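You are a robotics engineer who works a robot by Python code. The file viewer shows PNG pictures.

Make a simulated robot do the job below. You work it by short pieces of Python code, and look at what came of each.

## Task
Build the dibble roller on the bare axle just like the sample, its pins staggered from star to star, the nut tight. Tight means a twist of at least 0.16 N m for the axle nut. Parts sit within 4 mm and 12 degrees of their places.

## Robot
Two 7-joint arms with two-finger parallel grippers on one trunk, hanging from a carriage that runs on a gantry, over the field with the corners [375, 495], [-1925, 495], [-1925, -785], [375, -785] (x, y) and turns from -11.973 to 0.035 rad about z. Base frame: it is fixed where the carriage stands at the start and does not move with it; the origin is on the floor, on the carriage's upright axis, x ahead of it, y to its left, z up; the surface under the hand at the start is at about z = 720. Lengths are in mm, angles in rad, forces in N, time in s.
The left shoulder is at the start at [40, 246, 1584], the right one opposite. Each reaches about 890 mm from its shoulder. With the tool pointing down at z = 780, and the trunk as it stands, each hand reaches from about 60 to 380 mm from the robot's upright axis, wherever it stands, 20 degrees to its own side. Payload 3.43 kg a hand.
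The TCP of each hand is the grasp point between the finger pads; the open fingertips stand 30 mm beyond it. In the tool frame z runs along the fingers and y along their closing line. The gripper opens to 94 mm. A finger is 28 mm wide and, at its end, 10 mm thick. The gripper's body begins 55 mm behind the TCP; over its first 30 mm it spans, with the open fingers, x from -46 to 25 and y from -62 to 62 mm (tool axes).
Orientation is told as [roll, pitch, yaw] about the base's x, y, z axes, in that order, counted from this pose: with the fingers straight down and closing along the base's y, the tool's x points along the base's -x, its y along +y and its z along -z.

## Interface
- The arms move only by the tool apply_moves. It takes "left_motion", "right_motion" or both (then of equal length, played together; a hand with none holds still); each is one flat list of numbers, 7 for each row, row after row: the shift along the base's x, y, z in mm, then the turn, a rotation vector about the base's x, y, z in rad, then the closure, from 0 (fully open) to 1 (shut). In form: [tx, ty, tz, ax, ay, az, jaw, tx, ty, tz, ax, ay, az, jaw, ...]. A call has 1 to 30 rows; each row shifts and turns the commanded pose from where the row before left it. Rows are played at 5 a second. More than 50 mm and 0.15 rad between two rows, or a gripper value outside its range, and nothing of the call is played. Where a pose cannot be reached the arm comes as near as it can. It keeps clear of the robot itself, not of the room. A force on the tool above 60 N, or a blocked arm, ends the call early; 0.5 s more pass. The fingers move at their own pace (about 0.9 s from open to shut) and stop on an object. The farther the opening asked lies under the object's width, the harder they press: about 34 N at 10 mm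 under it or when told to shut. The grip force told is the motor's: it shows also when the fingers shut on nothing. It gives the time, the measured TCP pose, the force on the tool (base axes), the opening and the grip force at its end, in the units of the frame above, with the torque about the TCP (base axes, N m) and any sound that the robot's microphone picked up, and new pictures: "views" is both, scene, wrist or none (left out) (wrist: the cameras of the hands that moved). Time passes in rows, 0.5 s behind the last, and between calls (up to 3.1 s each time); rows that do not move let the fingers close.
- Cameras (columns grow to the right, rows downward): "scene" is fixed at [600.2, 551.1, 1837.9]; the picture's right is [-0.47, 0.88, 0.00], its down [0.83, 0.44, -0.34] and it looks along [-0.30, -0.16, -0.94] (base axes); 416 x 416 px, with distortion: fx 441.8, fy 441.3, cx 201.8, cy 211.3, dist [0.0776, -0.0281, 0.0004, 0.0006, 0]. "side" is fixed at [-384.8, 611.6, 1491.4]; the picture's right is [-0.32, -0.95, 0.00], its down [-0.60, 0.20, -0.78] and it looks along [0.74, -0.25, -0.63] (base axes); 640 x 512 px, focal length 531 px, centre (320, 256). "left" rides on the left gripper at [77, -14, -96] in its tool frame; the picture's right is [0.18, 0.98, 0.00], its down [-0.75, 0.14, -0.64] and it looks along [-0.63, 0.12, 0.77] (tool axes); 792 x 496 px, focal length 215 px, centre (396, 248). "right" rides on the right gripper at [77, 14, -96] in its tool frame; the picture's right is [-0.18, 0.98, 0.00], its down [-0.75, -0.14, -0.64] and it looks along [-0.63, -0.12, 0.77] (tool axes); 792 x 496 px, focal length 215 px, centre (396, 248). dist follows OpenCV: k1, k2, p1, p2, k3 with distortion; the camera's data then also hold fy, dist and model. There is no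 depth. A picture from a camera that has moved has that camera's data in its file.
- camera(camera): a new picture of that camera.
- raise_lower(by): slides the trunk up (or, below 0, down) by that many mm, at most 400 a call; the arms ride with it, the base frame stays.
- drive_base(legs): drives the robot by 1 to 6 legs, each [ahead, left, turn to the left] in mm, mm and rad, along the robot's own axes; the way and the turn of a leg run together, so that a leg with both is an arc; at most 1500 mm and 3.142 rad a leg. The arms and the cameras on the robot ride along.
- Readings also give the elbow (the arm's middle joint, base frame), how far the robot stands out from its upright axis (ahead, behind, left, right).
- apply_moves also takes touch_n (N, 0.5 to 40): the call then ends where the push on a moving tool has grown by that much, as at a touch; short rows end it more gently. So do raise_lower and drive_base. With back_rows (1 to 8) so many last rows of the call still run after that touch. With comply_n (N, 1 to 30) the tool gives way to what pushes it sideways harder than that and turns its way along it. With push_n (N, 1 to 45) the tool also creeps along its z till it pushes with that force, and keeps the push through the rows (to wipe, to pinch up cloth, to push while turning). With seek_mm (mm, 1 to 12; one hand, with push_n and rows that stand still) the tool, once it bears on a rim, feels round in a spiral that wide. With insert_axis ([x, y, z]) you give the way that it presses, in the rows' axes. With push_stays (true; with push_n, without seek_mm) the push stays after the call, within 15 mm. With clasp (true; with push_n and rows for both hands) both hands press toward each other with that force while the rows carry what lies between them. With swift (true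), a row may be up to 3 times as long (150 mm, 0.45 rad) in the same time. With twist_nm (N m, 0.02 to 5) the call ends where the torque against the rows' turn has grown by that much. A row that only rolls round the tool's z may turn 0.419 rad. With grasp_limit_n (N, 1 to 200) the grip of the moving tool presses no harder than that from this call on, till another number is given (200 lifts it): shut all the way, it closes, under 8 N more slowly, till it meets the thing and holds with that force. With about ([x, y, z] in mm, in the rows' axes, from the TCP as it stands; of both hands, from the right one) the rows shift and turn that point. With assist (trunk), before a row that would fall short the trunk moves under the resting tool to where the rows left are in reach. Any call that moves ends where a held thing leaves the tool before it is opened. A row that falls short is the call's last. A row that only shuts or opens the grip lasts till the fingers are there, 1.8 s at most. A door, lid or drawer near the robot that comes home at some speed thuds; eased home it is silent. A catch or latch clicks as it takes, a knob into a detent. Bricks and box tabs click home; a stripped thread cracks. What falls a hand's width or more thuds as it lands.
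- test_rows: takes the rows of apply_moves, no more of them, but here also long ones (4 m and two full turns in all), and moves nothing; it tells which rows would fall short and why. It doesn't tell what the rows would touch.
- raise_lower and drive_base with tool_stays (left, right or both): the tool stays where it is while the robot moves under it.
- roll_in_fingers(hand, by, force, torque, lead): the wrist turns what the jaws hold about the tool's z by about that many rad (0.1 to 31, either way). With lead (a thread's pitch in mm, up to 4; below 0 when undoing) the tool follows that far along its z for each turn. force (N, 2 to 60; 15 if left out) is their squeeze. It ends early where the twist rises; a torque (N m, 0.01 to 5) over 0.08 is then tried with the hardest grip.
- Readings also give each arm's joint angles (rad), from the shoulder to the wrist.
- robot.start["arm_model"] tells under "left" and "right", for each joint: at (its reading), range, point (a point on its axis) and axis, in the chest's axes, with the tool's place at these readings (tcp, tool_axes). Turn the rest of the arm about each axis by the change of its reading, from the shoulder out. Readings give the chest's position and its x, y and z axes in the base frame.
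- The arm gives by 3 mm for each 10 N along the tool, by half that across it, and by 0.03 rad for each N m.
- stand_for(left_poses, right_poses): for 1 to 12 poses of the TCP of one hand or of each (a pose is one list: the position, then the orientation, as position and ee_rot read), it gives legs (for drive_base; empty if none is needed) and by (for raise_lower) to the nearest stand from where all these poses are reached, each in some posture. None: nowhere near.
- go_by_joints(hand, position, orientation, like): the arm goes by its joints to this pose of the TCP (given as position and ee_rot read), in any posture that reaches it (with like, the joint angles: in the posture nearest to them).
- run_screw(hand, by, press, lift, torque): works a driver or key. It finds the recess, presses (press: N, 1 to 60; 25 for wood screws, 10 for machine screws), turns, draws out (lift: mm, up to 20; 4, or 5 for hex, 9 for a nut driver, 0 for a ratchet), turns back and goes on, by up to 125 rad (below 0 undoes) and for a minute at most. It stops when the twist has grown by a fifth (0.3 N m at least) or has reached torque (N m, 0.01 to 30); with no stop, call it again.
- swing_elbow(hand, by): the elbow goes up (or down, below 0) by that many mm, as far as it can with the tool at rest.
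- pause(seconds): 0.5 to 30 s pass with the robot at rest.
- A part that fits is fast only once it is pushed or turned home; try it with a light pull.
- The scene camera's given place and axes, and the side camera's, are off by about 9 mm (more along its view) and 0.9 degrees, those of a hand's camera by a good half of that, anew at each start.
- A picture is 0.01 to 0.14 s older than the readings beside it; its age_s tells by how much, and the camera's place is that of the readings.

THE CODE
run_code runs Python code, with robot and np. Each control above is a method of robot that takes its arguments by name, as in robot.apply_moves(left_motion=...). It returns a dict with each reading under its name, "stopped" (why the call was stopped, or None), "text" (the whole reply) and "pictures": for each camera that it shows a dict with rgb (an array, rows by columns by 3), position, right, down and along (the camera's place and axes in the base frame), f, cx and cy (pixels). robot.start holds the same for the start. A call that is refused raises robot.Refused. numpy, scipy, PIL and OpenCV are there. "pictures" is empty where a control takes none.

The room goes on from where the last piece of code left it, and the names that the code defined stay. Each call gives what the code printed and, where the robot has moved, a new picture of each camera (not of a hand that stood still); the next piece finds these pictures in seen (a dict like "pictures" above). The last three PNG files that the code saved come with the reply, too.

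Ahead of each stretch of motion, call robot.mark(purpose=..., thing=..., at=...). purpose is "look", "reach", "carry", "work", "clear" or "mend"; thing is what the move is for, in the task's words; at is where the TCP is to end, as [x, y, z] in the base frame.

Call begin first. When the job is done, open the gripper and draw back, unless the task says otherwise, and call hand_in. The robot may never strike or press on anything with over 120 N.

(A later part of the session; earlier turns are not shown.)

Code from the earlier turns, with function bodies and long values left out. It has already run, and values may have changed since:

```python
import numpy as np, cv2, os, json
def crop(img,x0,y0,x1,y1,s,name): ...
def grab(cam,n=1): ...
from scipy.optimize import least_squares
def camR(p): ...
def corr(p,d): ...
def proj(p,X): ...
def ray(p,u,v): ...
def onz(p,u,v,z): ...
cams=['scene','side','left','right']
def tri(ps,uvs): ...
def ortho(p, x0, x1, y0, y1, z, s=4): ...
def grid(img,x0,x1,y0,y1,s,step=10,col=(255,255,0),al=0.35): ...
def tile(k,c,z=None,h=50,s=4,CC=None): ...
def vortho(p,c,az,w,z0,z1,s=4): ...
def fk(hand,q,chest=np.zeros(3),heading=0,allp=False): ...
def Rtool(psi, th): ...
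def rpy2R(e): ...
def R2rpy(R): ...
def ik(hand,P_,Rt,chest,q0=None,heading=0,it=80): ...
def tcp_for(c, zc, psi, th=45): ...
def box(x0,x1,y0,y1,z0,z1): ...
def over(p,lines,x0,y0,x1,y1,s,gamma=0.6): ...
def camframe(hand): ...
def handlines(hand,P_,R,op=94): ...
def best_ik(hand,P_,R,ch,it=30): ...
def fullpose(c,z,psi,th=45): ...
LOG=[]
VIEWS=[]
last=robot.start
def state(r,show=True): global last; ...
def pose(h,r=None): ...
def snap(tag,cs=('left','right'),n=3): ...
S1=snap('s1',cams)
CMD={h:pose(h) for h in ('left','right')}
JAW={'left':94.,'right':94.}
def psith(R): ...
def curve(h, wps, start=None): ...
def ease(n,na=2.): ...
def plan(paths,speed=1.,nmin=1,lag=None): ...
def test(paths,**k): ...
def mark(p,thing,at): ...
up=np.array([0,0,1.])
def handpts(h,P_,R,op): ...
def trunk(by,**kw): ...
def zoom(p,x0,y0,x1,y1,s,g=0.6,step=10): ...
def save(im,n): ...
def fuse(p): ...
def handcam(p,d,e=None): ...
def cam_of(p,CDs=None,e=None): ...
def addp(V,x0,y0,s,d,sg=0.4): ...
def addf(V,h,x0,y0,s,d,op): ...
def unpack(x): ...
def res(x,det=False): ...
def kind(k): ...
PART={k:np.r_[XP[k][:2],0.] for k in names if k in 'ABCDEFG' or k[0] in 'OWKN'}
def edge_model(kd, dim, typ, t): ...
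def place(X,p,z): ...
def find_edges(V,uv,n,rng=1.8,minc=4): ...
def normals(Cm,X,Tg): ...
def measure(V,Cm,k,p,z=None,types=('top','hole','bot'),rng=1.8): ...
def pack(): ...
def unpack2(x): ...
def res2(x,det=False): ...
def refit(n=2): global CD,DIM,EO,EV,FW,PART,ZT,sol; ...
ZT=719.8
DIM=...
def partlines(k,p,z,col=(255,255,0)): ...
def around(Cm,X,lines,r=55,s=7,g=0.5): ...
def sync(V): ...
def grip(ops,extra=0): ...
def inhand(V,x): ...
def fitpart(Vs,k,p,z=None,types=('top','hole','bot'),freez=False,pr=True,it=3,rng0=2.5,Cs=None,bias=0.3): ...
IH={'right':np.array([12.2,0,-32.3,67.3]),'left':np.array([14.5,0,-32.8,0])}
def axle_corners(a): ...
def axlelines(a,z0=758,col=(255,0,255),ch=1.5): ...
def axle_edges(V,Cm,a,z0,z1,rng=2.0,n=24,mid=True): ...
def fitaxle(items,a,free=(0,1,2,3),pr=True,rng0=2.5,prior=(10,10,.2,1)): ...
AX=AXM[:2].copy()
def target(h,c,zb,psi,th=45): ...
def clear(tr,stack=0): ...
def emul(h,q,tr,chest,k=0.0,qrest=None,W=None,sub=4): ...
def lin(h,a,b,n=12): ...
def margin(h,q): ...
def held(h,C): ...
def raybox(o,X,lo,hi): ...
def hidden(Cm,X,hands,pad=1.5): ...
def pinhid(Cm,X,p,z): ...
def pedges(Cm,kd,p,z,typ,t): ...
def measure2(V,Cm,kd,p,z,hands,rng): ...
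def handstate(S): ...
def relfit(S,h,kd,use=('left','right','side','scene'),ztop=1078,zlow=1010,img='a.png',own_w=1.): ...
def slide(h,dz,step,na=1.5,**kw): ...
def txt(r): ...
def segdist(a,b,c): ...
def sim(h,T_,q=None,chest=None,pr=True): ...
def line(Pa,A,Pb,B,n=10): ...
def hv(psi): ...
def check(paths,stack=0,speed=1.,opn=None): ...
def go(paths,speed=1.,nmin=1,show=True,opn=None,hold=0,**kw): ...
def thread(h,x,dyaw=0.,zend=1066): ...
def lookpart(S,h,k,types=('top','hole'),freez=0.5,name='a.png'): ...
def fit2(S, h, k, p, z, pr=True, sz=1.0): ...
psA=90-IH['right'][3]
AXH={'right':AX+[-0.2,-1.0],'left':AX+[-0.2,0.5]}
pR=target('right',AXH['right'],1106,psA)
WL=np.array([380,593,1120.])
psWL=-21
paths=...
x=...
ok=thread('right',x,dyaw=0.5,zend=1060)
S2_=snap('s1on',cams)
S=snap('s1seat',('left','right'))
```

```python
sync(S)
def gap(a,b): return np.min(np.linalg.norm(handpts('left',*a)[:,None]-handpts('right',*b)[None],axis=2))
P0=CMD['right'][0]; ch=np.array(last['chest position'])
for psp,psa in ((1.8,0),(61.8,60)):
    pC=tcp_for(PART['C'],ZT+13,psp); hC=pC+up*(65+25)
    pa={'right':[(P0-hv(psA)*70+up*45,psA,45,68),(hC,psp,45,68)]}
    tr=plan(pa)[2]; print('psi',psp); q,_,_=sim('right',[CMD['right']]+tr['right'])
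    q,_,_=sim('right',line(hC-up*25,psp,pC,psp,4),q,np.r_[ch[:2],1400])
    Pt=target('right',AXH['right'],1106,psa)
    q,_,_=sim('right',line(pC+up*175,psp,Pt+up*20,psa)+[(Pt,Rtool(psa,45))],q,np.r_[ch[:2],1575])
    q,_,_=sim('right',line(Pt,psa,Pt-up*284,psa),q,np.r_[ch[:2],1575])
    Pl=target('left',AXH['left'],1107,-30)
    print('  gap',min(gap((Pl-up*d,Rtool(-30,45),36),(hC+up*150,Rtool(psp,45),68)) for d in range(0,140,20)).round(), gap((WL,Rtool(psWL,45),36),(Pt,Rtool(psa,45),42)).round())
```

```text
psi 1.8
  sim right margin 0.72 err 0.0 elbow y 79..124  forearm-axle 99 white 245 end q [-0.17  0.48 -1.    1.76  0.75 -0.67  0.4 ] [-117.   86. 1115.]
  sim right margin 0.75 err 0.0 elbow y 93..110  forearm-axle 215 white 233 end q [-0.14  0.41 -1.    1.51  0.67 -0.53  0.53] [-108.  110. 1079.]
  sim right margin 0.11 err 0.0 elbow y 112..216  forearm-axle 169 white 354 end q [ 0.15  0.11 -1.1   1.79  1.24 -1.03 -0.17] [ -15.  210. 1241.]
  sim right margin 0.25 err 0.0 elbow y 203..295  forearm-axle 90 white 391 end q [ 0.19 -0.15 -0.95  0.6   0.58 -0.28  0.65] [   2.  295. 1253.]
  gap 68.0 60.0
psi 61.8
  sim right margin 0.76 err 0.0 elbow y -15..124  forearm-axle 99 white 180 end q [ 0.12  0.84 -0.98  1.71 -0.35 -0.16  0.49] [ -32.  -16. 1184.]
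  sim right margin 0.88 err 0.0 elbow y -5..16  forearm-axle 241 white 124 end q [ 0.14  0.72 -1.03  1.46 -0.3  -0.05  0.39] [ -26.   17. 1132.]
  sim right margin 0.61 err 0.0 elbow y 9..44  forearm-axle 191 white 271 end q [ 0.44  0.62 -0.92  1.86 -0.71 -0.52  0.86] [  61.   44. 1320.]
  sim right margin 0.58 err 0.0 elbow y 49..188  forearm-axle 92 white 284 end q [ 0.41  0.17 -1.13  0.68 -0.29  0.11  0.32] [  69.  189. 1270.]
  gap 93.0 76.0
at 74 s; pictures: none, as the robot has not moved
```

```python
psp=61.8; pC=tcp_for(PART['C'],ZT+13,psp); hC=pC+up*(65+25)
paths={'right':[(P0-hv(psA)*75+up*55,psA+3,45,68),(hC,psp,45,68)]}
def left_top():
    global S,x
    Pt=target('left',AXH['left'],1107,-30)
    pa={'left':[(Pt+[10,40,30],-28,45,JAW['left']),(Pt,-30,45,JAW['left'])]}
    if not check(pa): return False
    r=go(pa,hold=1); S=snap('ltop',cams); return True
if check(paths,stack=804,opn={'right':68}):
    mark('clear','first star',hC)
    r=go(paths,opn={'right':68})
    mark('carry','white spacer',target('left',AX,804,-30))
    r=trunk(150)
    if left_top():
        x=relfit(S,'left','W',use=('left','side','scene'))
```

```text
right {'axle': 0, 'sample': 256, 'white': 164, 'table': 77}
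  sim right margin 0.76 err 0.0 elbow y -15..123  forearm-axle 99 white 180 end q [ 0.12  0.84 -0.98  1.71 -0.35 -0.16  0.49] [ -32.  -15. 1184.]
  rows 7 every row is in reach
t=76.9 stopped=None
  left [380.2, 592.9, 969.6] [0.003, -0.788, -0.37] F [-0.1, -0.6, 0.0] T [0.02, 0.01, -0.02] open 35.8 33.8 q [-0.052, 0.309, -0.38, 1.859, -0.244, -0.878, 0.408] el [-64.7, 804.7, 1095.7]
  right [232.4, 324.6, 851.7] [-0.005, -0.787, 1.08] F [-0.5, -0.3, -1.1] T [0.01, -0.01, 0.01] open 68.7 0.0 q [0.106, 0.838, -0.963, 1.712, -0.347, -0.164, 0.475] el [-32.7, -10.8, 1179.3]
  chest [-119.4, 465.7, 1425.3]
   right reading-cmd [-0.9 -1.5 -2.2] [-0.    -0.004 -0.002]
t=79.3 stopped=None
  left [379.9, 593.0, 1118.8] [0.002, -0.784, -0.37] F [-0.3, -0.3, -0.1] T [0.0, -0.01, 0.0] open 35.8 34.0 q [-0.051, 0.311, -0.382, 1.857, -0.244, -0.878, 0.41] el [-64.9, 802.2, 1244.0]
  right [234.2, 324.7, 1002.1] [-0.007, -0.787, 1.08] F [-0.6, 0.5, 0.5] T [0.0, -0.01, -0.01] open 68.7 0.0 q [0.12, 0.843, -0.986, 1.712, -0.335, -0.162, 0.483] el [-31.6, -13.7, 1335.3]
  chest [-119.1, 466.9, 1574.9]
   left reading-cmd [-0.1 -0.2 -1.7]
   right reading-cmd [ 0.9 -1.4 -1.8]
left {'axle': 16, 'sample': 139, 'white': 486, 'table': 374}
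  sim left margin 0.55 err 0.0 elbow y 776..803  forearm-axle 1000 white 609 end q [ 0.    0.25 -0.74  1.91  0.05 -0.98  0.25] [ -55.  777. 1241.]
  rows 6 every row is in reach
t=80.8 stopped=None
  left [321.6, 460.4, 1138.8] [0.002, -0.789, -0.525] F [0.4, 0.0, -0.9] T [0.0, -0.01, -0.01] open 35.8 33.9 q [-0.003, 0.25, -0.74, 1.916, 0.063, -0.981, 0.239] el [-59.2, 774.7, 1239.4]
  right [232.7, 325.1, 1002.9] [-0.007, -0.787, 1.08] F [0.0, -0.7, -0.7] T [-0.02, 0.01, -0.02] open 68.7 0.0 q [0.12, 0.845, -0.986, 1.716, -0.335, -0.162, 0.485] el [-30.0, -17.1, 1331.6]
  chest [-119.1, 466.9, 1575.0]
   left reading-cmd [-1.3 -0.1 -1.1] [-0.001 -0.004  0.   ]
le.top:52/-0.14/0.30 le.hole:56/0.04/0.18 le.bot:25/0.39/0.17 le.sil:35/0.06/0.60 si.top:9/-0.05/0.32 si.hole:6/0.00/0.24 si.bot:7/0.23/0.34 si.sil:3/-0.06/0.04 sc.top:13/0.19/0.49 sc.hole:10/0.35/0.34 sc.bot:6/0.12/0.13 le.ax2:20/-0.10/0.18 le.ax0:18/0.04/0.16 le.ax1:20/0.09/0.15 si.ax2:20/0.02/0.15 si.ax0:8/-0.02/0.18 sc.ax1:13/0.19/0.20 sc.ax3:19/0.06/0.16 sc.ax0:6/-0.34/0.28
part-axle [-1.44 -0.07] sd [0.25 0.1 ] yaw -30.0 bottom 1106.4 | by readings [-1.16  0.01] 1106.5 shifts [ 0.5  0.1 -0.1 -0.2  0.  -0.3]
at 81 s; pictures: scene, right, left, side, a.png
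```

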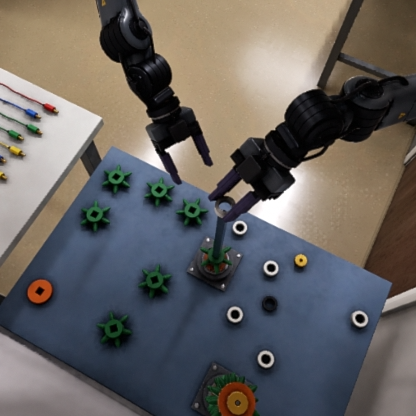

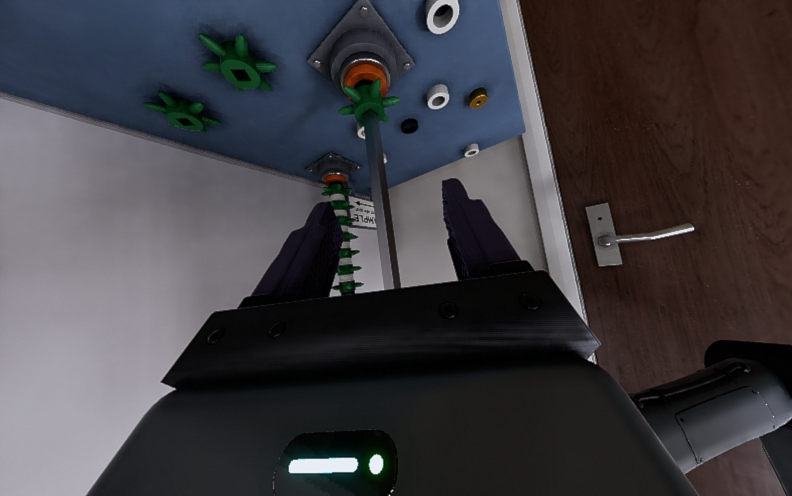

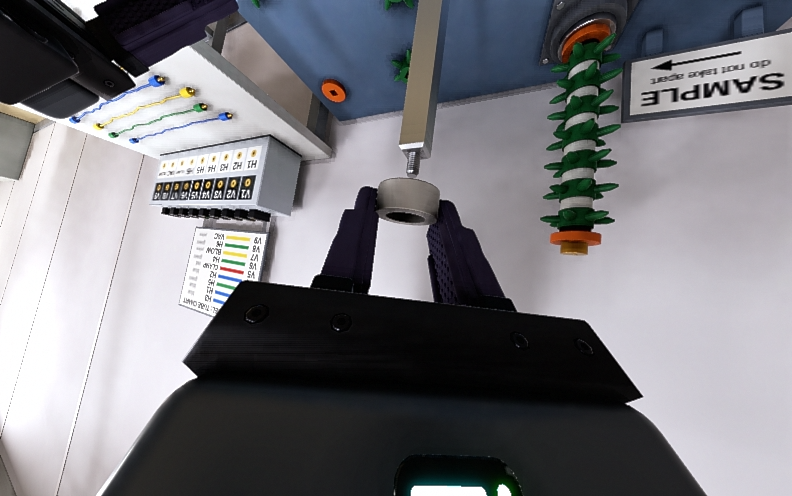

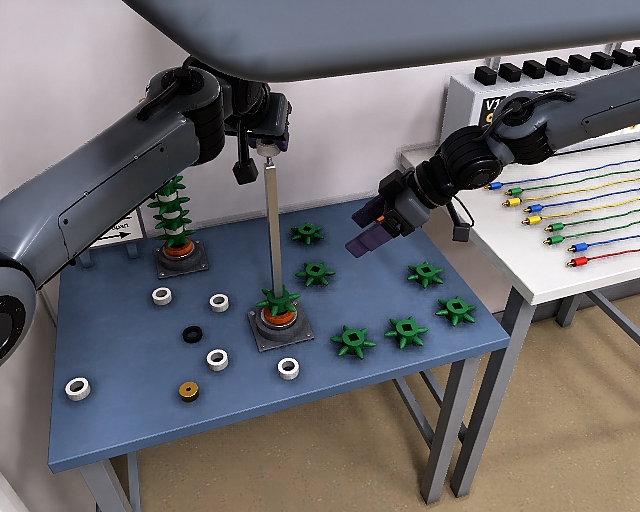

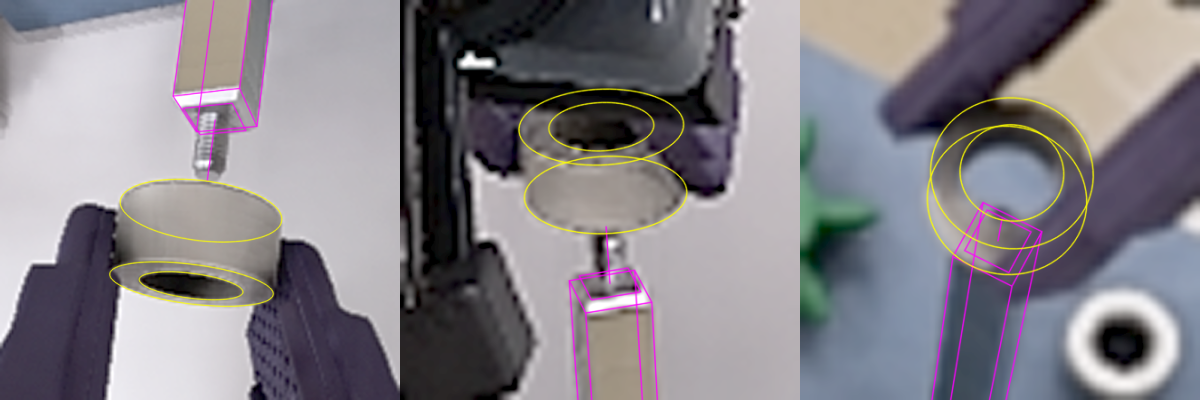

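```python
def put(h,x,seat,dtrunk=0,dyaw=0.,zend=1064):
    if not thread(h,x,dyaw,zend): return False
    if np.linalg.norm(last[h+'_ft_force'])>4: return False
    dz=(seat+1.0+dtrunk)-zend
    if dz<-0.5:
        r=slide(h,dz,24)
        if r['stopped'] or np.linalg.norm(r[h+'_ft_force'])>5: return False
    if dtrunk: r=trunk(-dtrunk)
    print('bottom',pose(h)[0][2]+IH[h][2],'seat',seat); return True
sync({'left':S['left']})
mark('carry','white spacer',target('left',AX,804,-30))
print(put('left',x,804,175))
S=snap('w1seat',('left','right'))
xc,i1=fit2(S,'right','C',PART['C'],ZT,sz=0.5)
cl=cam_of(S['left']); p,z=held('left',cl)
save(np.hstack([i1,around(cl,np.r_[AX,800],partlines('W',p,z)+partlines('A',np.r_[AX,np.pi/2],778,(255,0,0)),r=90,s=4)]),'a.png')
```

```text
t=83.1 stopped=None
  left [323.5, 460.1, 1096.2] [0.0, -0.791, -0.525] F [-0.8, -0.5, 0.4] T [0.02, -0.03, 0.03] open 35.8 34.3 q [-0.007, 0.243, -0.752, 1.798, 0.077, -0.862, 0.236] el [-61.2, 774.2, 1238.2]
  right [232.7, 325.2, 1002.9] [-0.007, -0.787, 1.08] F [0.0, 0.5, -0.2] T [0.03, -0.01, 0.03] open 68.7 0.1 q [0.12, 0.845, -0.986, 1.716, -0.337, -0.162, 0.485] el [-30.0, -17.1, 1331.6]
  chest [-119.1, 467.0, 1575.0]
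t=84.4 stopped=None
  left [323.4, 460.7, 1012.7] [0.0, -0.791, -0.525] F [1.1, 0.2, -0.5] T [-0.02, 0.02, 0.0] open 35.8 34.2 q [0.003, 0.204, -0.775, 1.536, 0.098, -0.634, 0.232] el [-56.4, 759.3, 1237.1]
  right [232.7, 325.2, 1003.0] [-0.007, -0.787, 1.08] F [-0.2, 0.8, -1.5] T [-0.02, 0.03, 0.04] open 68.7 0.1 q [0.12, 0.845, -0.986, 1.716, -0.335, -0.164, 0.485] el [-30.0, -17.1, 1331.6]
  chest [-119.1, 466.9, 1575.0]
t=87.1 stopped=None
  left [324.7, 459.7, 838.1] [0.0, -0.789, -0.525] F [-0.1, 0.2, 0.0] T [-0.04, 0.01, -0.02] open 35.8 34.6 q [0.01, 0.209, -0.785, 1.536, 0.099, -0.635, 0.243] el [-54.6, 760.7, 1064.5]
  right [233.6, 325.6, 827.7] [-0.007, -0.787, 1.08] F [0.5, 0.7, -0.4] T [-0.01, 0.02, 0.0] open 68.7 0.0 q [0.124, 0.845, -0.988, 1.716, -0.335, -0.164, 0.485] el [-31.1, -16.1, 1157.9]
  chest [-120.0, 466.6, 1398.8]
   left reading-cmd [ 1.3 -0.4  0.2]
   right reading-cmd [ 0.3 -0.5 -1.2]
bottom 805.2 seat 804
True
C [238.  336.1] yaw 1.2 z 719.9 in hand [  11.8    0.3 -108.9  -60.5] top:62/0.11/0.43 hole:28/0.07/0.34 bot:7/0.50/0.34 sil:16/-0.08/0.24
at 87 s; pictures: scene, right, left, side, a.png
```

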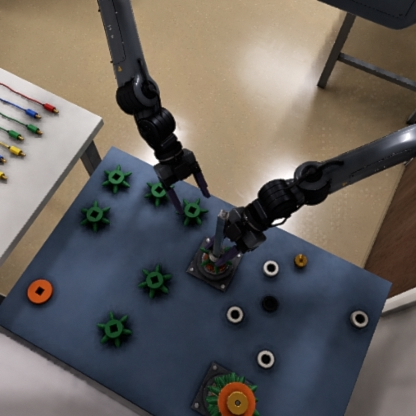

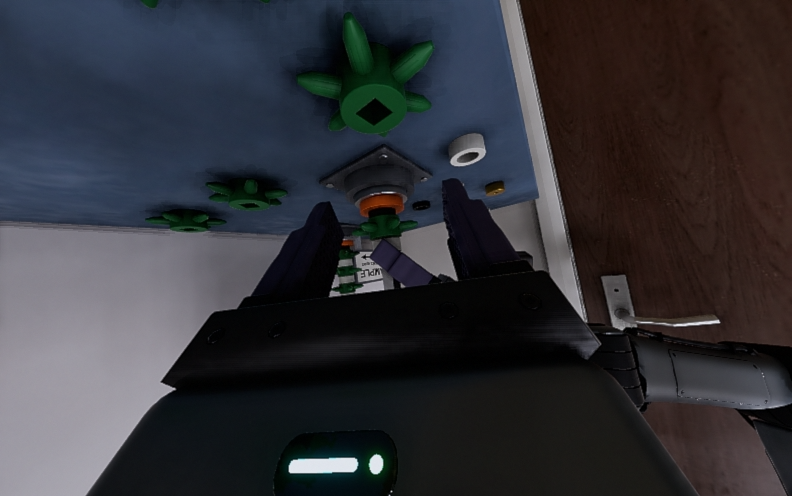

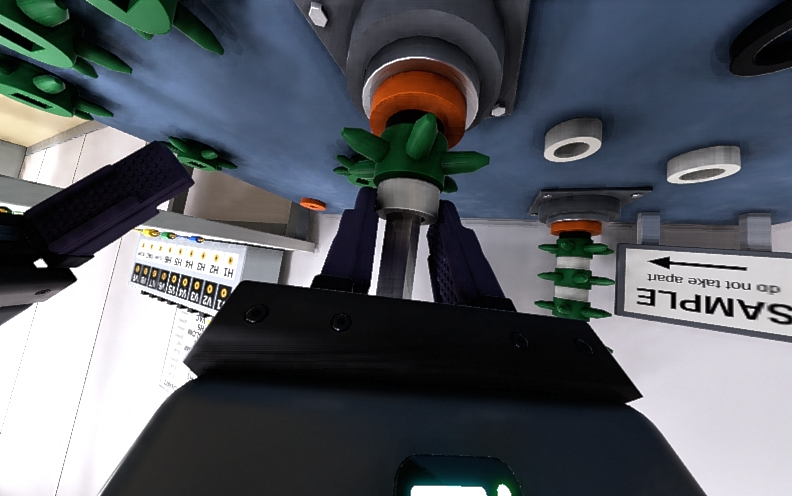

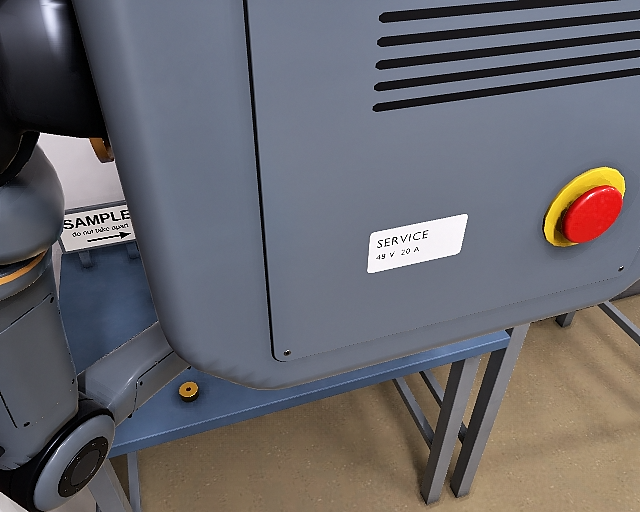

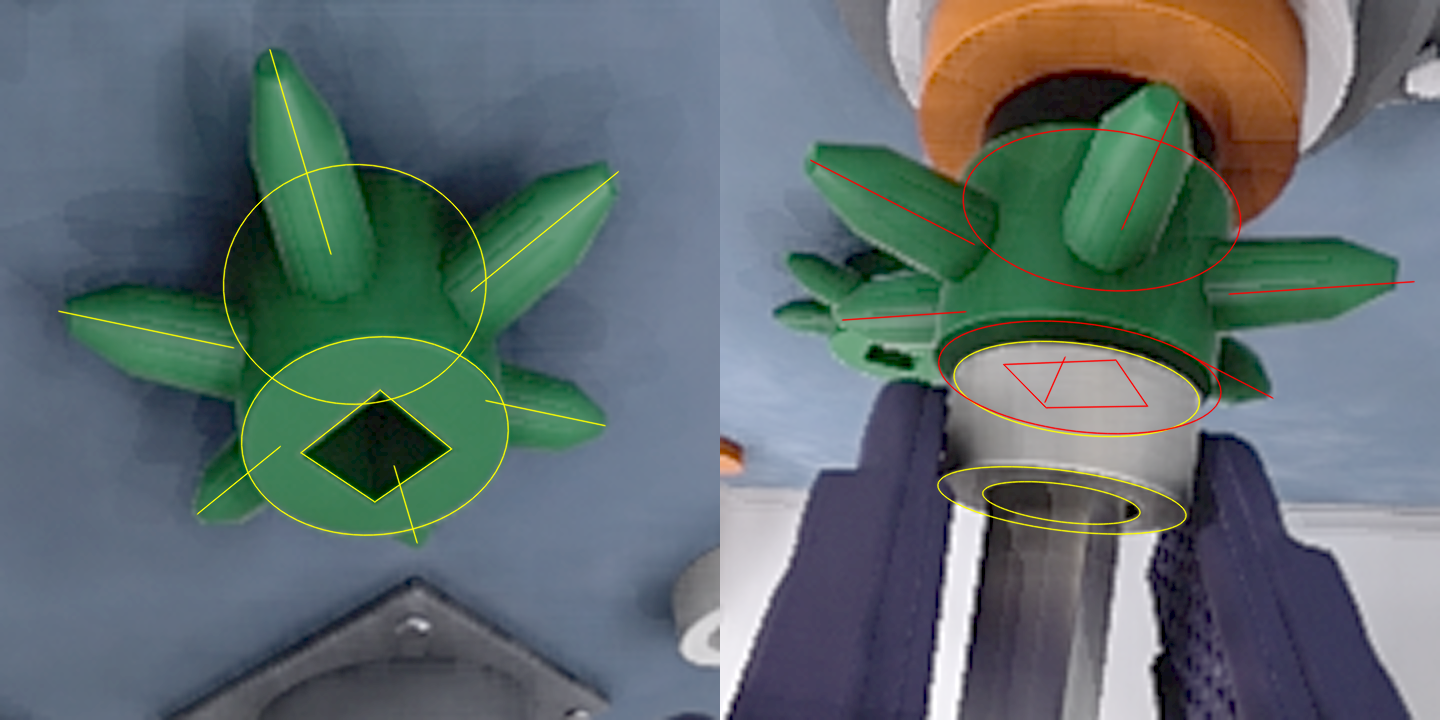

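```python
def state(r,show=True):
    global last
    last=r; LOG.append({k:v for k,v in r.items() if k not in('pictures',)})
    if show: print('t=%.0f'%r['clock'],r['stopped'] or '',' | '.join('%s %s F%s op%.1f/%.0f'%(h[0],r[h+'_position'],r[h+'_ft_force'],r[h+'_opening'],r[h+'_finger_force']) for h in('left','right')),'elL',r['left_elbow'][1],'trunk',r['chest position'][2])
    return r
def fit3(S,h,k,sz=0.7):
    V=S[h]; Cm=cam_of(V); kd=kind(k); hands={h:(Cm['Pe'],Cm['Re'],V['op']+1.5)}; x=np.r_[PART[k][:3],ZT]; x0=x.copy()
    for it in range(4):
        M=measure2(V,Cm,kd,x[:3],x[3],hands,(3.5,2,1.5,1.3)[it])
        def f(y,raw=False):
            r=[((proj(Cm,pedges(Cm,kd,y[:3],y[3],typ,t)[0])-m)*nn).sum(1) for typ,t,m,nn in M]
            if raw: return r
            r=[e-0.5*e.mean() if m[0]!='sil' else e for e,m in zip(r,M)]
            return np.r_[np.concatenate(r)/0.3,(y[:2]-x0[:2])/3,(y[2]-x0[2])/(0.08 if kd in 'SO' else 1e-4),(y[3]-x0[3])/sz]
        x=least_squares(f,x,loss='soft_l1',x_scale='jac').x
    E={m[0]:e for m,e in zip(M,f(x,True))}
    ok='top' in E and len(E['top'])>=42 and E['top'].std()<0.66 and (kd=='N' or ('hole' in E and len(E['hole'])>=22 and E['hole'].std()<0.45)) and np.linalg.norm(x[:2]-x0[:2])<3.5
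    print(' ',k,'ok' if ok else 'DOUBT',x[:2].round(1),'yaw %.1f z %.1f'%(np.degrees(x[2]),x[3]),'in hand',inhand(V,x).round(1),' '.join('%s:%d/%.2f'%(t,len(e),e.std()) for t,e in E.items()))
    TILES.append(cv2.resize(around(Cm,np.r_[x[:2],x[3]+8],partlines(k,x,x[3]),r=80,s=3),(320,320),interpolation=cv2.INTER_AREA)); save(np.hstack(TILES[-5:]),'b.png')
    return x,ok
ZC={'S':13.,'O':1.5,'W':1.5,'K':1.5}; OPN={'S':68,'O':84,'W':58,'K':58}; SHUT={'S':30,'O':46,'W':25,'K':25}
def pick_pair(ks,offs,kl,psl,lvia,name_s,name_l,prev,stack):
    # right hand hovers over ks; left hand still holds the part just seated
    global S,TILES
    TILES=[]; sync(S); xs,ok=fit3(S,'right',ks)
    if not ok: return False
    PART[ks]=xs[:3].copy(); kd=kind(ks); ps=np.degrees(xs[2])+offs; pS=tcp_for(xs,(ZT+xs[3])/2+ZC[kd],ps)
    P0=CMD['left'][0]; a0=psith(CMD['left'][1])[0]; pW=tcp_for(PART[kl],ZT+1.5,psl)
    pa={'left':[(P0-hv(a0)*70+up*30,a0,45,58)]+[(np.array(v[:3],float),v[3],45,58) for v in lvia]+[(pW+up*65,psl,45,58)],'right':[(pS,ps,45,OPN[kd])]}
    if not check(pa,stack=stack,opn={'left':58}): return False
    mark('reach','%s (right hand) and %s (left hand), after letting go of the %s'%(name_s,name_l,prev),pS)
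    r=go(pa,speed=0.85,opn={'left':58},hold=1)
    if r['stopped']: return False
    return pick_rest(ks,kl,psl,name_s,name_l)
def pick_rest(ks,kl,psl,name_s,name_l):
    global S
    kd=kind(ks); S=snap('hov',('left','right')); xs2,ok1=fit3(S,'right',ks); xw,ok2=fit3(S,'left',kl)
    if not(ok1 and ok2): return False
    sync({'left':S['left']}); PART[kl]=xw[:3].copy(); pW=tcp_for(xw,(ZT+xw[3])/2+1.5,psl)
    mark('reach','%s (right hand) and %s (left hand)'%(name_s,name_l),pW)
    JAW['right']=SHUT[kd]
    r=go({'left':[(pW,psl,45,58)],'right':[(CMD['right'][0],psith(CMD['right'][1])[0],45,SHUT[kd])]},speed=0.45,hold=1)
    if r['stopped']: return False
    S=snap('down',('left','right')); xs3,ok1=fit3(S,'right',ks); xw2,ok2=fit3(S,'left',kl)
    if not ok2: return False
    IH['right']=inhand(S['right'],xs3); IH['left']=inhand(S['left'],xw2); IH['left'][[1,3]]=0; IH['right'][1]=0
    IH['right'][3]=0.5*(IH['right'][3]+np.degrees(PART[ks][2])-psith(cam_of(S['right'])['Re'])[0])
    mark('reach',name_l,pW); r=grip({'left':25}); sync(S)
    print('IH',IH); return abs(r['right_opening']-2*DIM[kd][1]+1.8)<2.2 and abs(r['left_opening']-35.3)<2.2
def go(paths,speed=1.,nmin=1,show=True,opn=None,hold=0,**kw):
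    JAW.update(opn or {})
    m,e,tr=plan(paths,speed,nmin)
    for h in paths:
        k=h+'_motion'
        if opn: m[k]=[0,0,0,0,0,0,float(np.clip(1-JAW[h]/94,0,1))]+m[k]
        m[k]=m[k]+[0,0,0,0,0,0,m[k][-1]]*hold
    r=state(robot.apply_moves(**m,**kw),show)
    for h in e: JAW[h]=e[h][2]; CMD[h]=pose(h) if r['stopped'] else e[h][:2]
    txt(r); return r
def trunk(by,**kw):
    r=state(robot.raise_lower(by=by,**kw)); txt(r)
    for h in CMD:
        if kw.get('tool_stays') in (h,'both'): continue
        CMD[h]=(CMD[h][0]+up*by,CMD[h][1]) if not r['stopped'] else pose(h)
    return r
clear({'left':[(tcp_for(PART['W4'],ZT+1.5,-30),Rtool(-30,45),58)]},stack=821)
print(pick_pair('C',60,'W4',-30,[(300,570,850,-30)],'second star','white spacer','first spacer',757))
```

```text
left {'axle': 39, 'sample': 93, 'white': 482, 'table': 2}
  C ok [238. 336.] yaw 1.2 z 720.0 in hand [  11.7    0.3 -108.8  -60.4] top:62/0.44 hole:32/0.32 bot:7/0.34 sil:17/0.22
left {'axle': 18, 'sample': 93, 'white': 383, 'table': 66}
right {'axle': 85, 'sample': 376, 'white': 136, 'table': 13}
hands 90
  sim left margin 0.63 err 0.0 elbow y 768..835  forearm-axle 101 white 466 end q [ 0.18  0.3  -0.61  1.31 -0.22 -0.48  0.39] [   4.  794. 1079.]
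  sim right margin 0.81 err 0.0 elbow y -14..17  forearm-axle 241 white 125 end q [ 0.13  0.72 -1.03  1.47 -0.29 -0.05  0.39] [ -28.   17. 1131.]
  rows 8 every row is in reach
False
at 87 s; pictures: scene, side, b.png
```

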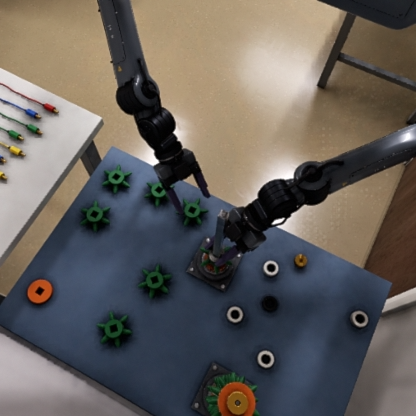

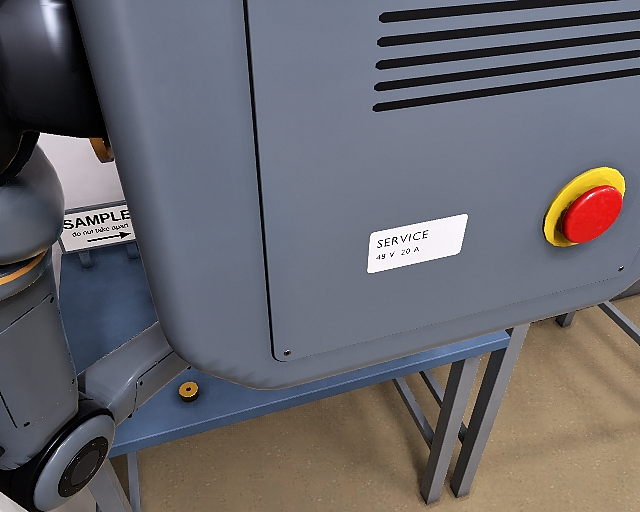

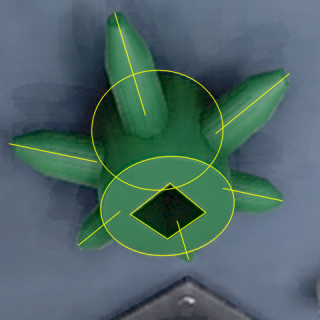

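```python
Vr=[v for v in VIEWS if v['tag']=='ltop' and v['cam']=='right'][-1]
print('lever bend',tri([cam_of(Vr),cam_of(S['right']),cam_of(S1['left'])],[(617,240),(637,322),(630,98)]))
print('lever tip',tri([cam_of(Vr),cam_of(S['right'])],[(693,228),(719,321)]))
P0=CMD['left'][0]
for via,psl in (([(300,555,850,-15)],-25),([(300,555,850,-5)],-20),([(310,550,850,-10)],-15)):
    pW=tcp_for(PART['W4'],ZT+1.5,psl)
    pa={'left':[(P0-hv(-30)*62+up*28,-22,45,58)]+[(np.array(v[:3],float),v[3],45,58) for v in via]+[(pW+up*65,psl,45,58)]}
    tr=plan(pa)[2]; clear(tr); sim('left',[CMD['left']]+tr['left']); clear({'left':[(pW,Rtool(psl,45),58)]},stack=821)
# with the carriage 70 mm to the right
ch=np.array(last['chest position'])
for h in('left','right'):
    P_,R=pose(h); sim(h,[(P_+[0,d,0],R) for d in np.linspace(0,70,6)])
```

```text
lever bend [  44.918  900.532 1022.99 ]
lever tip [ -62.232  895.523 1017.618]
left {'axle': 5, 'sample': 95, 'white': 394, 'table': 66}
  sim left margin 0.62 err 0.0 elbow y 765..800  forearm-axle 100 white 464 end q [ 0.15  0.27 -0.61  1.32 -0.12 -0.52  0.39] [  -4.  784. 1075.]
left {'axle': 37, 'sample': 95, 'white': 482, 'table': 2}
left {'axle': 5, 'sample': 97, 'white': 394, 'table': 66}
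  sim left margin 0.62 err 0.0 elbow y 765..784  forearm-axle 101 white 464 end q [ 0.13  0.23 -0.61  1.33 -0.02 -0.55  0.37] [ -10.  773. 1071.]
left {'axle': 32, 'sample': 97, 'white': 482, 'table': 2}
left {'axle': 5, 'sample': 99, 'white': 394, 'table': 66}
  sim left margin 0.60 err 0.0 elbow y 762..786  forearm-axle 94 white 464 end q [ 0.12  0.2  -0.62  1.33  0.09 -0.58  0.36] [ -14.  762. 1069.]
left {'axle': 27, 'sample': 99, 'white': 483, 'table': 2}
  sim left margin 0.64 err 0.0 elbow y 771..809  forearm-axle 99 white 474 end q [-0.04  0.35 -0.68  1.62 -0.04 -0.59  0.33] [ -70.  809. 1073.]
  sim right margin 0.80 err 0.0 elbow y -8..22  forearm-axle 186 white 167 end q [ 0.15  0.7  -1.03  1.7  -0.32 -0.3   0.46] [ -23.   23. 1128.]
at 87 s; pictures: none, as the robot has not moved
```

```python
def check(paths,stack=0,speed=1.,opn=None,ey_max=808):
    J=dict(JAW); JAW.update(opn or {})
    m,e,tr=plan(paths,speed); JAW.update(J); clear(tr,stack); ok=True
    for h in tr:
        q,mg,ey=sim(h,[CMD[h]]+tr[h])
        ok&=mg>0.12 and (h=='right' or ey<(ey_max if last['chest position'][2]<1500 else 850))
    t=robot.test_rows(**m)['text']
    if not t.startswith('every row is in reach'): print(t); return False
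    return ok
import inspect
def pick_pair(ks,offs,kl,psl,lvia,name_s,name_l,prev,stack,dry=False):
    global S,TILES
    TILES=[]; sync(S); xs,ok=fit3(S,'right',ks)
    if not ok: return False
    PART[ks]=xs[:3].copy(); kd=kind(ks); ps=np.degrees(xs[2])+offs; pS=tcp_for(xs,(ZT+xs[3])/2+ZC[kd],ps)
    P0=CMD['left'][0]; a0=psith(CMD['left'][1])[0]; pW=tcp_for(PART[kl],ZT+1.5,psl)
    pa={'left':[(P0-hv(a0)*78+up*28,a0+5,45,58)]+[(np.array(v[:3],float),v[3],45,58) for v in lvia]+[(pW+up*65,psl,45,58)],'right':[(pS,ps,45,OPN[kd])]}
    if not check(pa,stack=stack,opn={'left':58}) or dry: return False
    mark('reach','%s (right hand) and %s (left hand), after letting go of the %s'%(name_s,name_l,prev),pS)
    r=go(pa,speed=0.85,opn={'left':58},hold=1)
    if r['stopped']: return False
    return pick_rest(ks,kl,psl,name_s,name_l)
print(pick_pair('C',60,'W4',-22,[(298,562,850,-8)],'second star','white spacer','first spacer',804))
```

```text
C ok [238.  336.1] yaw 1.1 z 719.9 in hand [  11.8    0.3 -108.8  -60.5] top:62/0.44 hole:32/0.32 bot:7/0.34 sil:16/0.23
left {'axle': 6, 'sample': 96, 'white': 384, 'table': 66}
right {'axle': 85, 'sample': 376, 'white': 136, 'table': 13}
hands 90
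  sim left margin 0.63 err 0.0 elbow y 767..799  forearm-axle 101 white 465 end q [ 0.14  0.25 -0.61  1.33 -0.06 -0.54  0.38] [  -8.  778. 1073.]
  sim right margin 0.81 err 0.0 elbow y -14..17  forearm-axle 241 white 125 end q [ 0.13  0.72 -1.03  1.47 -0.29 -0.05  0.39] [ -28.   17. 1131.]
t=90  l [418.1, 561.4, 818.1] F[-0.1, -0.1, -1.0] op57.8/0 | r [233.2, 326.6, 763.8] F[0.3, -0.3, 0.5] op68.7/0 elL 775.9 trunk 1398.7
  C ok [238.3 336.7] yaw 1.7 z 719.8 in hand [ 10.9  -0.2 -43.2 -59.5] top:60/0.63 hole:40/0.16 bot:16/0.33 sil:14/0.17
  W4 ok [427.9 557.4] yaw -1.5 z 719.2 in hand [ 11.   -0.8 -99.   20.5] top:64/0.19 hole:44/0.13 bot:12/0.34 sil:30/0.20
t=92  l [415.9, 561.8, 750.7] F[0.1, -0.3, -0.4] op57.8/0 | r [233.2, 326.5, 763.8] F[0.5, -0.3, 0.8] op40.2/34 elL 747.1 trunk 1398.7
  C ok [238.4 337.1] yaw 0.6 z 719.6 in hand [ 11.4  -0.1 -43.4 -60.6] top:49/0.57 hole:39/0.23 bot:18/0.33
  W4 ok [427.8 556.5] yaw -1.5 z 719.5 in hand [ 12.1  -0.4 -32.   20.4] top:64/0.21 hole:56/0.13 bot:11/0.35 sil:36/0.46
t=92  l [415.9, 561.8, 750.7] F[0.2, -0.2, -0.6] op35.1/34 | r [233.2, 326.5, 763.8] F[-0.2, -0.3, -0.3] op40.2/34 elL 747.1 trunk 1398.7
IH {'right': array([ 11.365,   0.   , -43.449, -60.329]), 'left': array([ 12.094,   0.   , -32.031,   0.   ])}
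True
at 93 s; pictures: scene, right, left, side, b.png
```

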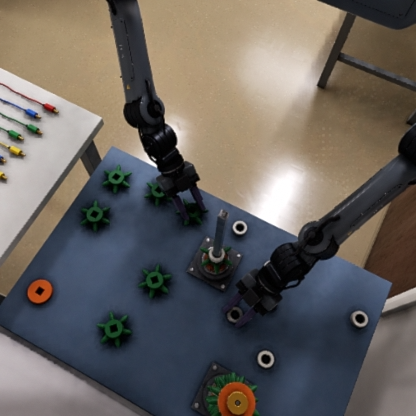

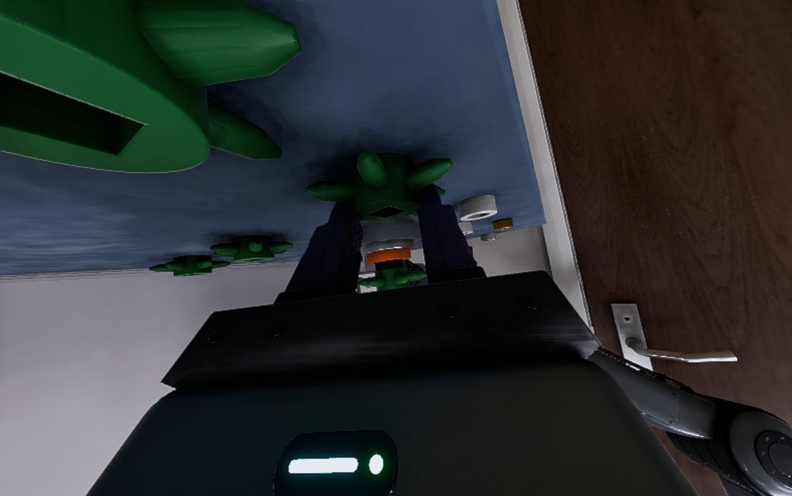

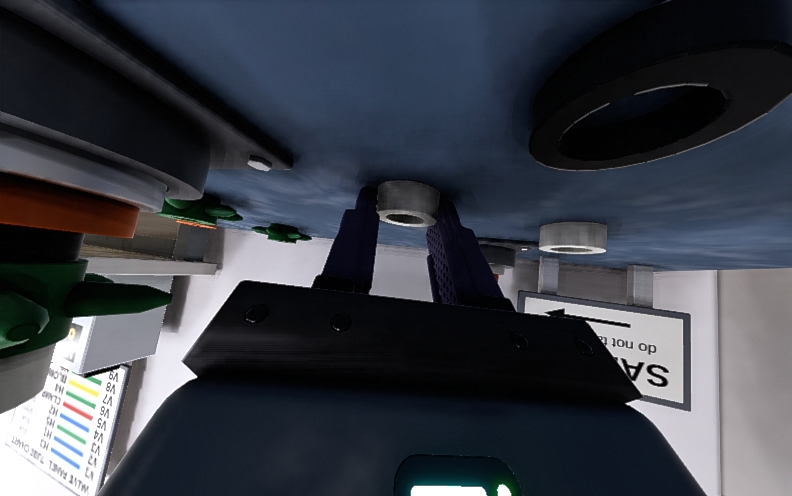

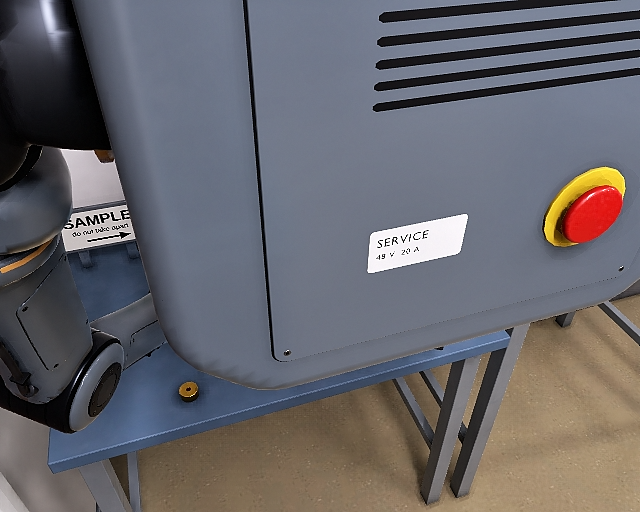

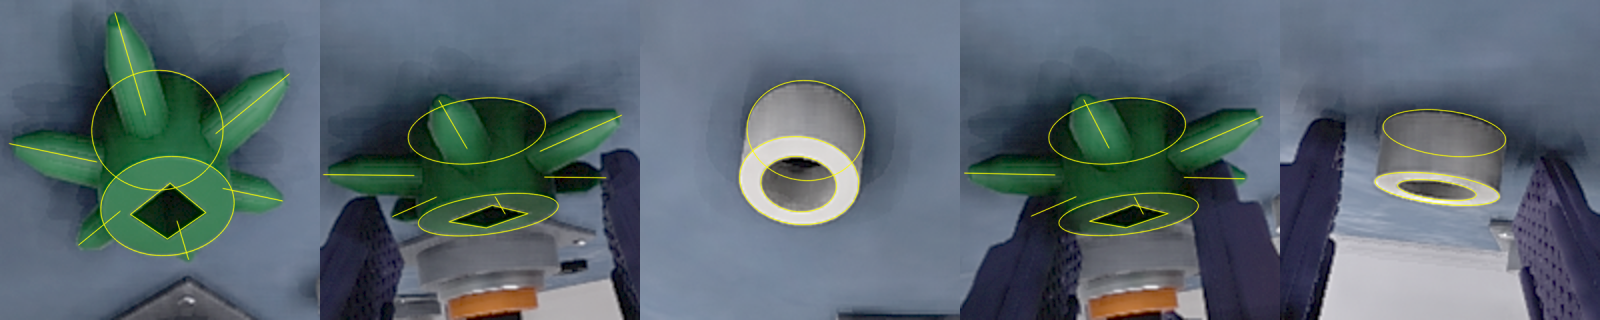

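```python
def partclear(h,T_,rad):
    m=1e3
    for P_,R,*_ in T_:
        p=P_+R@Rtool(0,45).T@IH[h][:3]; d=np.linalg.norm(p[:2]-AX)
        m=min(m,np.hypot(max(d-rad-11,0),max(p[2]-1098,0)))
    return m
def lift_top(yaw,name,seat,kd='S',by=175,WL_=None,via=None):
    global S,x,psA
    psA=(yaw-IH['right'][3]+90)%180-90 if kd=='S' else (yaw-IH['right'][3]+15)%90-15
    mark('carry',name+' (right hand) and the next ring (left hand)',target('right',AX,seat,psA))
    if by:
        r=trunk(by)
        if r['stopped']: return False
    pR=target('right',AXH['right'],1106,psA); P0=CMD['right'][0]; a0=psith(CMD['right'][1])[0]; c=JAW['right']
    d=P0[:2]-pR[:2]; u=d/np.linalg.norm(d); W,pw=WL_ or (np.array([368,595,1120.]),-25)
    pa={'right':[(np.r_[pR[:2]+u*max(110,0.6*np.linalg.norm(d)),pR[2]+10],(a0+2*psA)/3,45,c),(pR+np.r_[u*25,28],psA,45,c),(pR,psA,45,c)],
        'left':(via or [((CMD['left'][0]+W)/2+[0,10,0],(psith(CMD['left'][1])[0]+pw)/2,45,25)])+[(W,pw,45,25)]}
    pc=partclear('right',plan(pa)[2]['right'],45 if kd=='S' else 29); print('psA',psA,'part clear',pc)
    if not check(pa,stack=seat) or pc<6: return False
    mark('carry',name,target('right',AX,seat,psA))
    r=go(pa,hold=1)
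    if r['stopped']: return False
    S=snap('rtop',cams); x=relfit(S,'right',kd); return True
print(lift_top(0,'second star',821))
```

```text
t=95  l [416.2, 562.8, 924.8] F[0.0, -0.1, -0.2] op35.1/34 | r [233.2, 325.7, 937.3] F[-0.5, 0.4, 0.3] op40.2/34 elL 746.4 trunk 1574.9
psA 60.32930496197133 part clear 8.0
right {'axle': 23, 'sample': 238, 'white': 202, 'table': 197}
left {'axle': 69, 'sample': 103, 'white': 502, 'table': 182}
hands 83
  sim right margin 0.44 err 0.0 elbow y -27..41  forearm-axle 224 white 252 end q [ 0.46  0.63 -0.94  1.86 -0.7  -0.51  0.87] [  66.   41. 1324.]
  sim left margin 0.57 err 0.0 elbow y 753..842  forearm-axle 110 white 573 end q [-0.02  0.43 -0.44  1.88 -0.34 -0.83  0.56] [ -57.  843. 1261.]
t=98  l [368.2, 595.1, 1118.0] F[-0.3, 0.1, -0.5] op35.1/34 | r [328.7, 442.1, 1148.6] F[-0.1, 0.0, -0.4] op40.2/34 elL 845.5 trunk 1575.1
le.top:10/0.18/0.37 le.bot:25/-0.13/0.40 le.sil:4/0.02/0.18 ri.top:56/0.35/0.48 ri.hole:39/0.08/0.23 ri.bot:17/0.72/0.19 ri.sil:8/0.45/0.40 si.bot:12/0.18/0.32 sc.top:16/-0.08/0.53 sc.hole:11/0.11/0.57 sc.bot:4/0.18/0.11 le.ax2:17/0.10/0.15 le.ax0:20/0.06/0.25 le.ax1:20/-0.14/0.43 ri.ax3:18/0.18/0.23 ri.ax1:19/-0.30/0.12 ri.ax2:20/0.20/0.29 si.ax2:20/0.04/0.16 si.ax0:20/-0.02/0.21 sc.ax1:9/0.07/0.12 sc.ax3:11/0.11/0.25
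part-axle [ 0.51 -2.38] sd [0.06 0.1 ] yaw 0.5 bottom 1104.6 | by readings [ 0.64 -1.43] 1105.3 shifts [-0.4  0.3  1.1  1.4 -0.2 -0.8  0.1 -0.7]
True
at 98 s; pictures: scene, right, left, side, a.png
```

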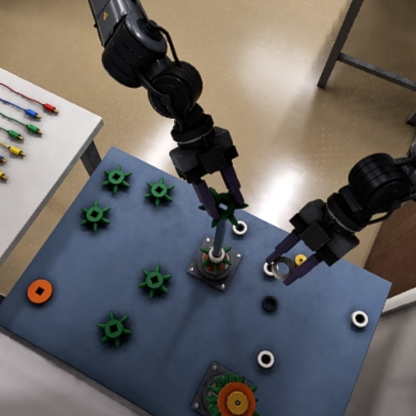

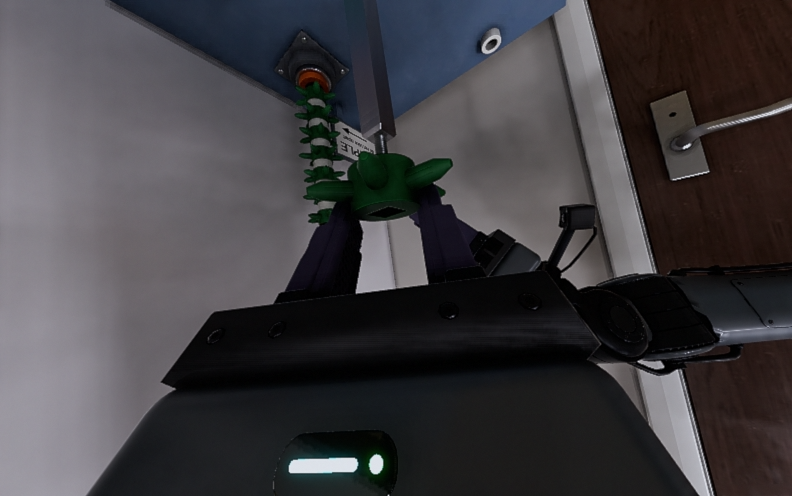

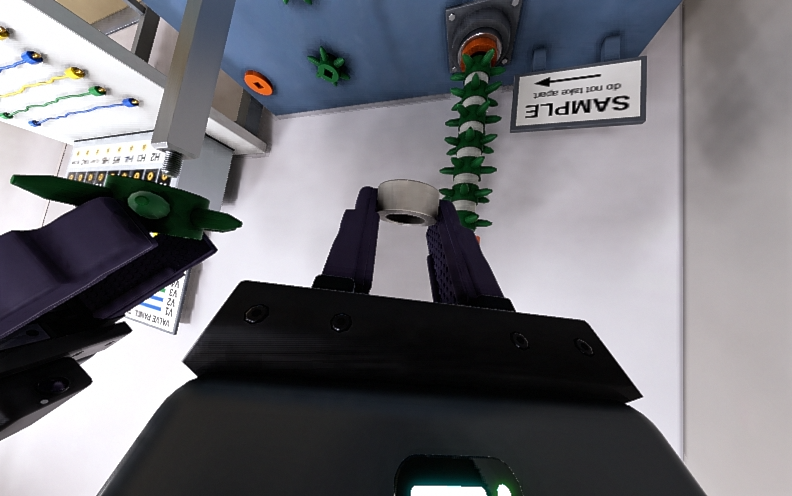

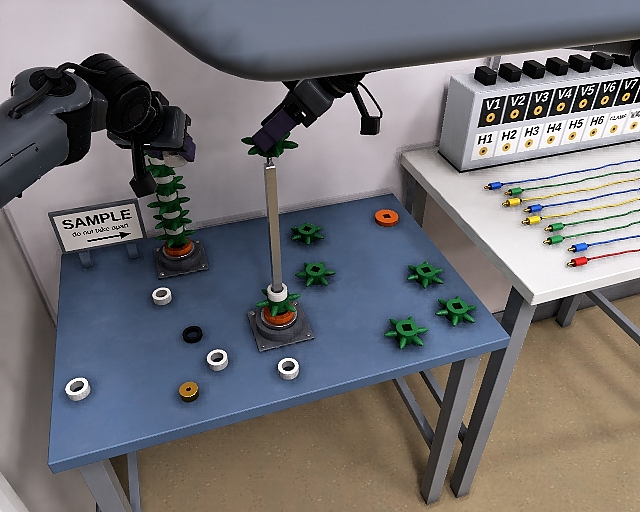

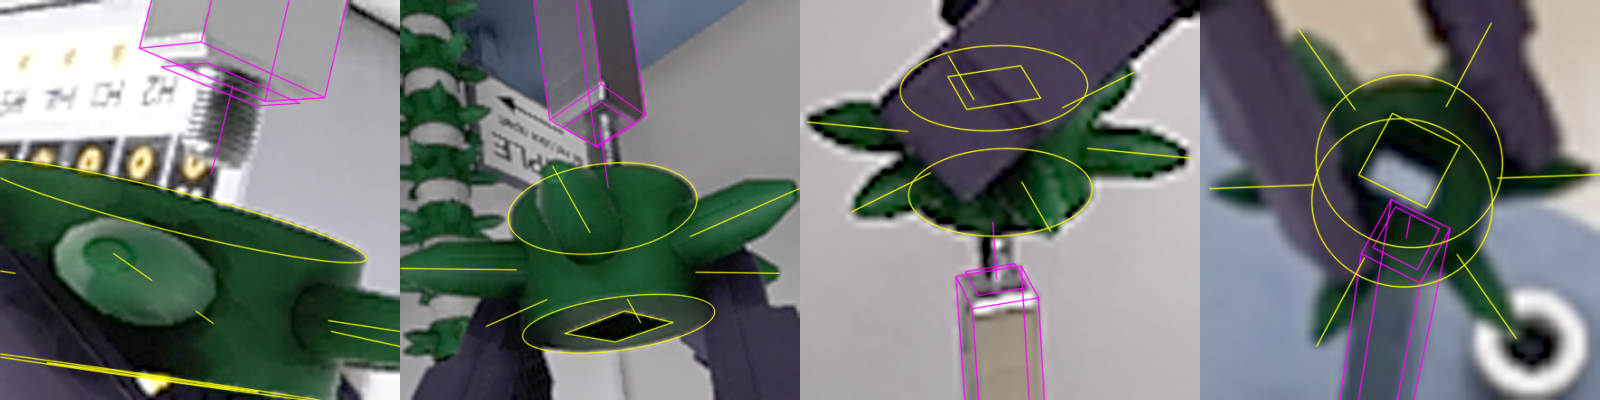

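```python
def star_down(name,seat,yaw):
    sync({'right':S['right']}); mark('carry',name,target('right',AX,seat,psA))
    dy=(yaw-np.degrees(x[2])+45)%90-45
    return put('right',x,seat,0,dyaw=float(np.clip(0.7*dy,-3,3)))
def swap(name,seat,knext,offs,lname,kd='W',rvia=(),low=1400,opn=68):
    global S,x
    P0=CMD['right'][0]; a0=psith(CMD['right'][1])[0]; kn=kind(knext); ps=np.degrees(PART[knext][2])+offs
    hN=tcp_for(PART[knext],ZT+ZC[kn],ps)+up*(65+1575-low); Pt=target('left',AXH['left'],1107,-30)
    pa={'right':[(P0-hv(a0)*85+up*50,a0,45,opn)]+[(np.array(v[:3],float),v[3],45,OPN[kn]) for v in rvia]+[(hN,ps,45,OPN[kn])],
        'left':[(Pt+[10,60,35],-28,45,25),(Pt,-30,45,25)]}
    if not check(pa,stack=seat,opn={'right':opn}): return False
    mark('carry','%s (left hand), while the right hand lets go of the %s'%(lname,name),target('left',AX,seat+26,-30))
    r=go(pa,opn={'right':opn},hold=1)
    if r['stopped']: return False
    S=snap('ltop',cams); x=relfit(S,'left',kd,use=('left','side','scene')); return True
if star_down('second star',821,0):
    print(swap('second star',821,'B',-60,'second spacer'))
```

```text
t=100  l [368.2, 595.0, 1117.9] F[0.5, -0.6, 0.0] op35.1/34 | r [328.0, 444.0, 1108.2] F[-0.2, 0.4, -0.6] op40.2/34 elL 845.5 trunk 1575.1
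t=103  l [368.3, 594.9, 1117.9] F[0.8, 0.0, -0.7] op35.1/34 | r [327.7, 444.7, 866.8] F[-0.2, 0.4, -0.8] op40.2/34 elL 845.5 trunk 1575.0
bottom 823.3513365041997 seat 821
right {'axle': 19, 'sample': 235, 'white': 210, 'table': 121}
left {'axle': 14, 'sample': 148, 'white': 485, 'table': 372}
hands 203
  sim right margin 0.64 err 0.0 elbow y -27..168  forearm-axle 99 white 261 end q [-0.26  0.89 -0.82  1.85  0.26 -0.41  0.68] [-117.  -28. 1346.]
  sim left margin 0.53 err 0.0 elbow y 797..842  forearm-axle 1000 white 608 end q [ 0.07  0.32 -0.82  1.91  0.04 -0.99  0.37] [ -34.  798. 1248.]
t=106  l [321.9, 461.8, 1137.6] F[0.0, 0.6, -0.3] op35.1/34 | r [218.4, 224.5, 1003.5] F[0.7, -0.7, -0.4] op68.4/0 elL 795.6 trunk 1575.4
le.top:51/0.02/0.36 le.hole:56/0.19/0.17 le.bot:25/0.26/0.18 le.sil:34/0.09/0.42 si.top:10/-0.23/0.31 si.hole:5/-0.06/0.23 si.bot:8/-0.05/0.47 si.sil:2/-0.67/0.34 sc.top:13/0.29/0.55 sc.hole:11/0.13/0.48 sc.bot:6/0.17/0.16 le.ax2:20/-0.06/0.24 le.ax0:20/-0.06/0.24 le.ax1:20/0.12/0.16 si.ax2:20/0.01/0.15 si.ax0:11/-0.02/0.16 sc.ax1:9/0.05/0.41 sc.ax3:20/0.04/0.14 sc.ax0:12/0.04/0.19
part-axle [-1.2   1.19] sd [0.26 0.11] yaw -30.2 bottom 1106.2 | by readings [-1.29  1.71] 1106.3 shifts [ 1.  -0.  -0.2 -0.7  0.1 -0.4]
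True
at 106 s; pictures: scene, right, left, side, a.png
```

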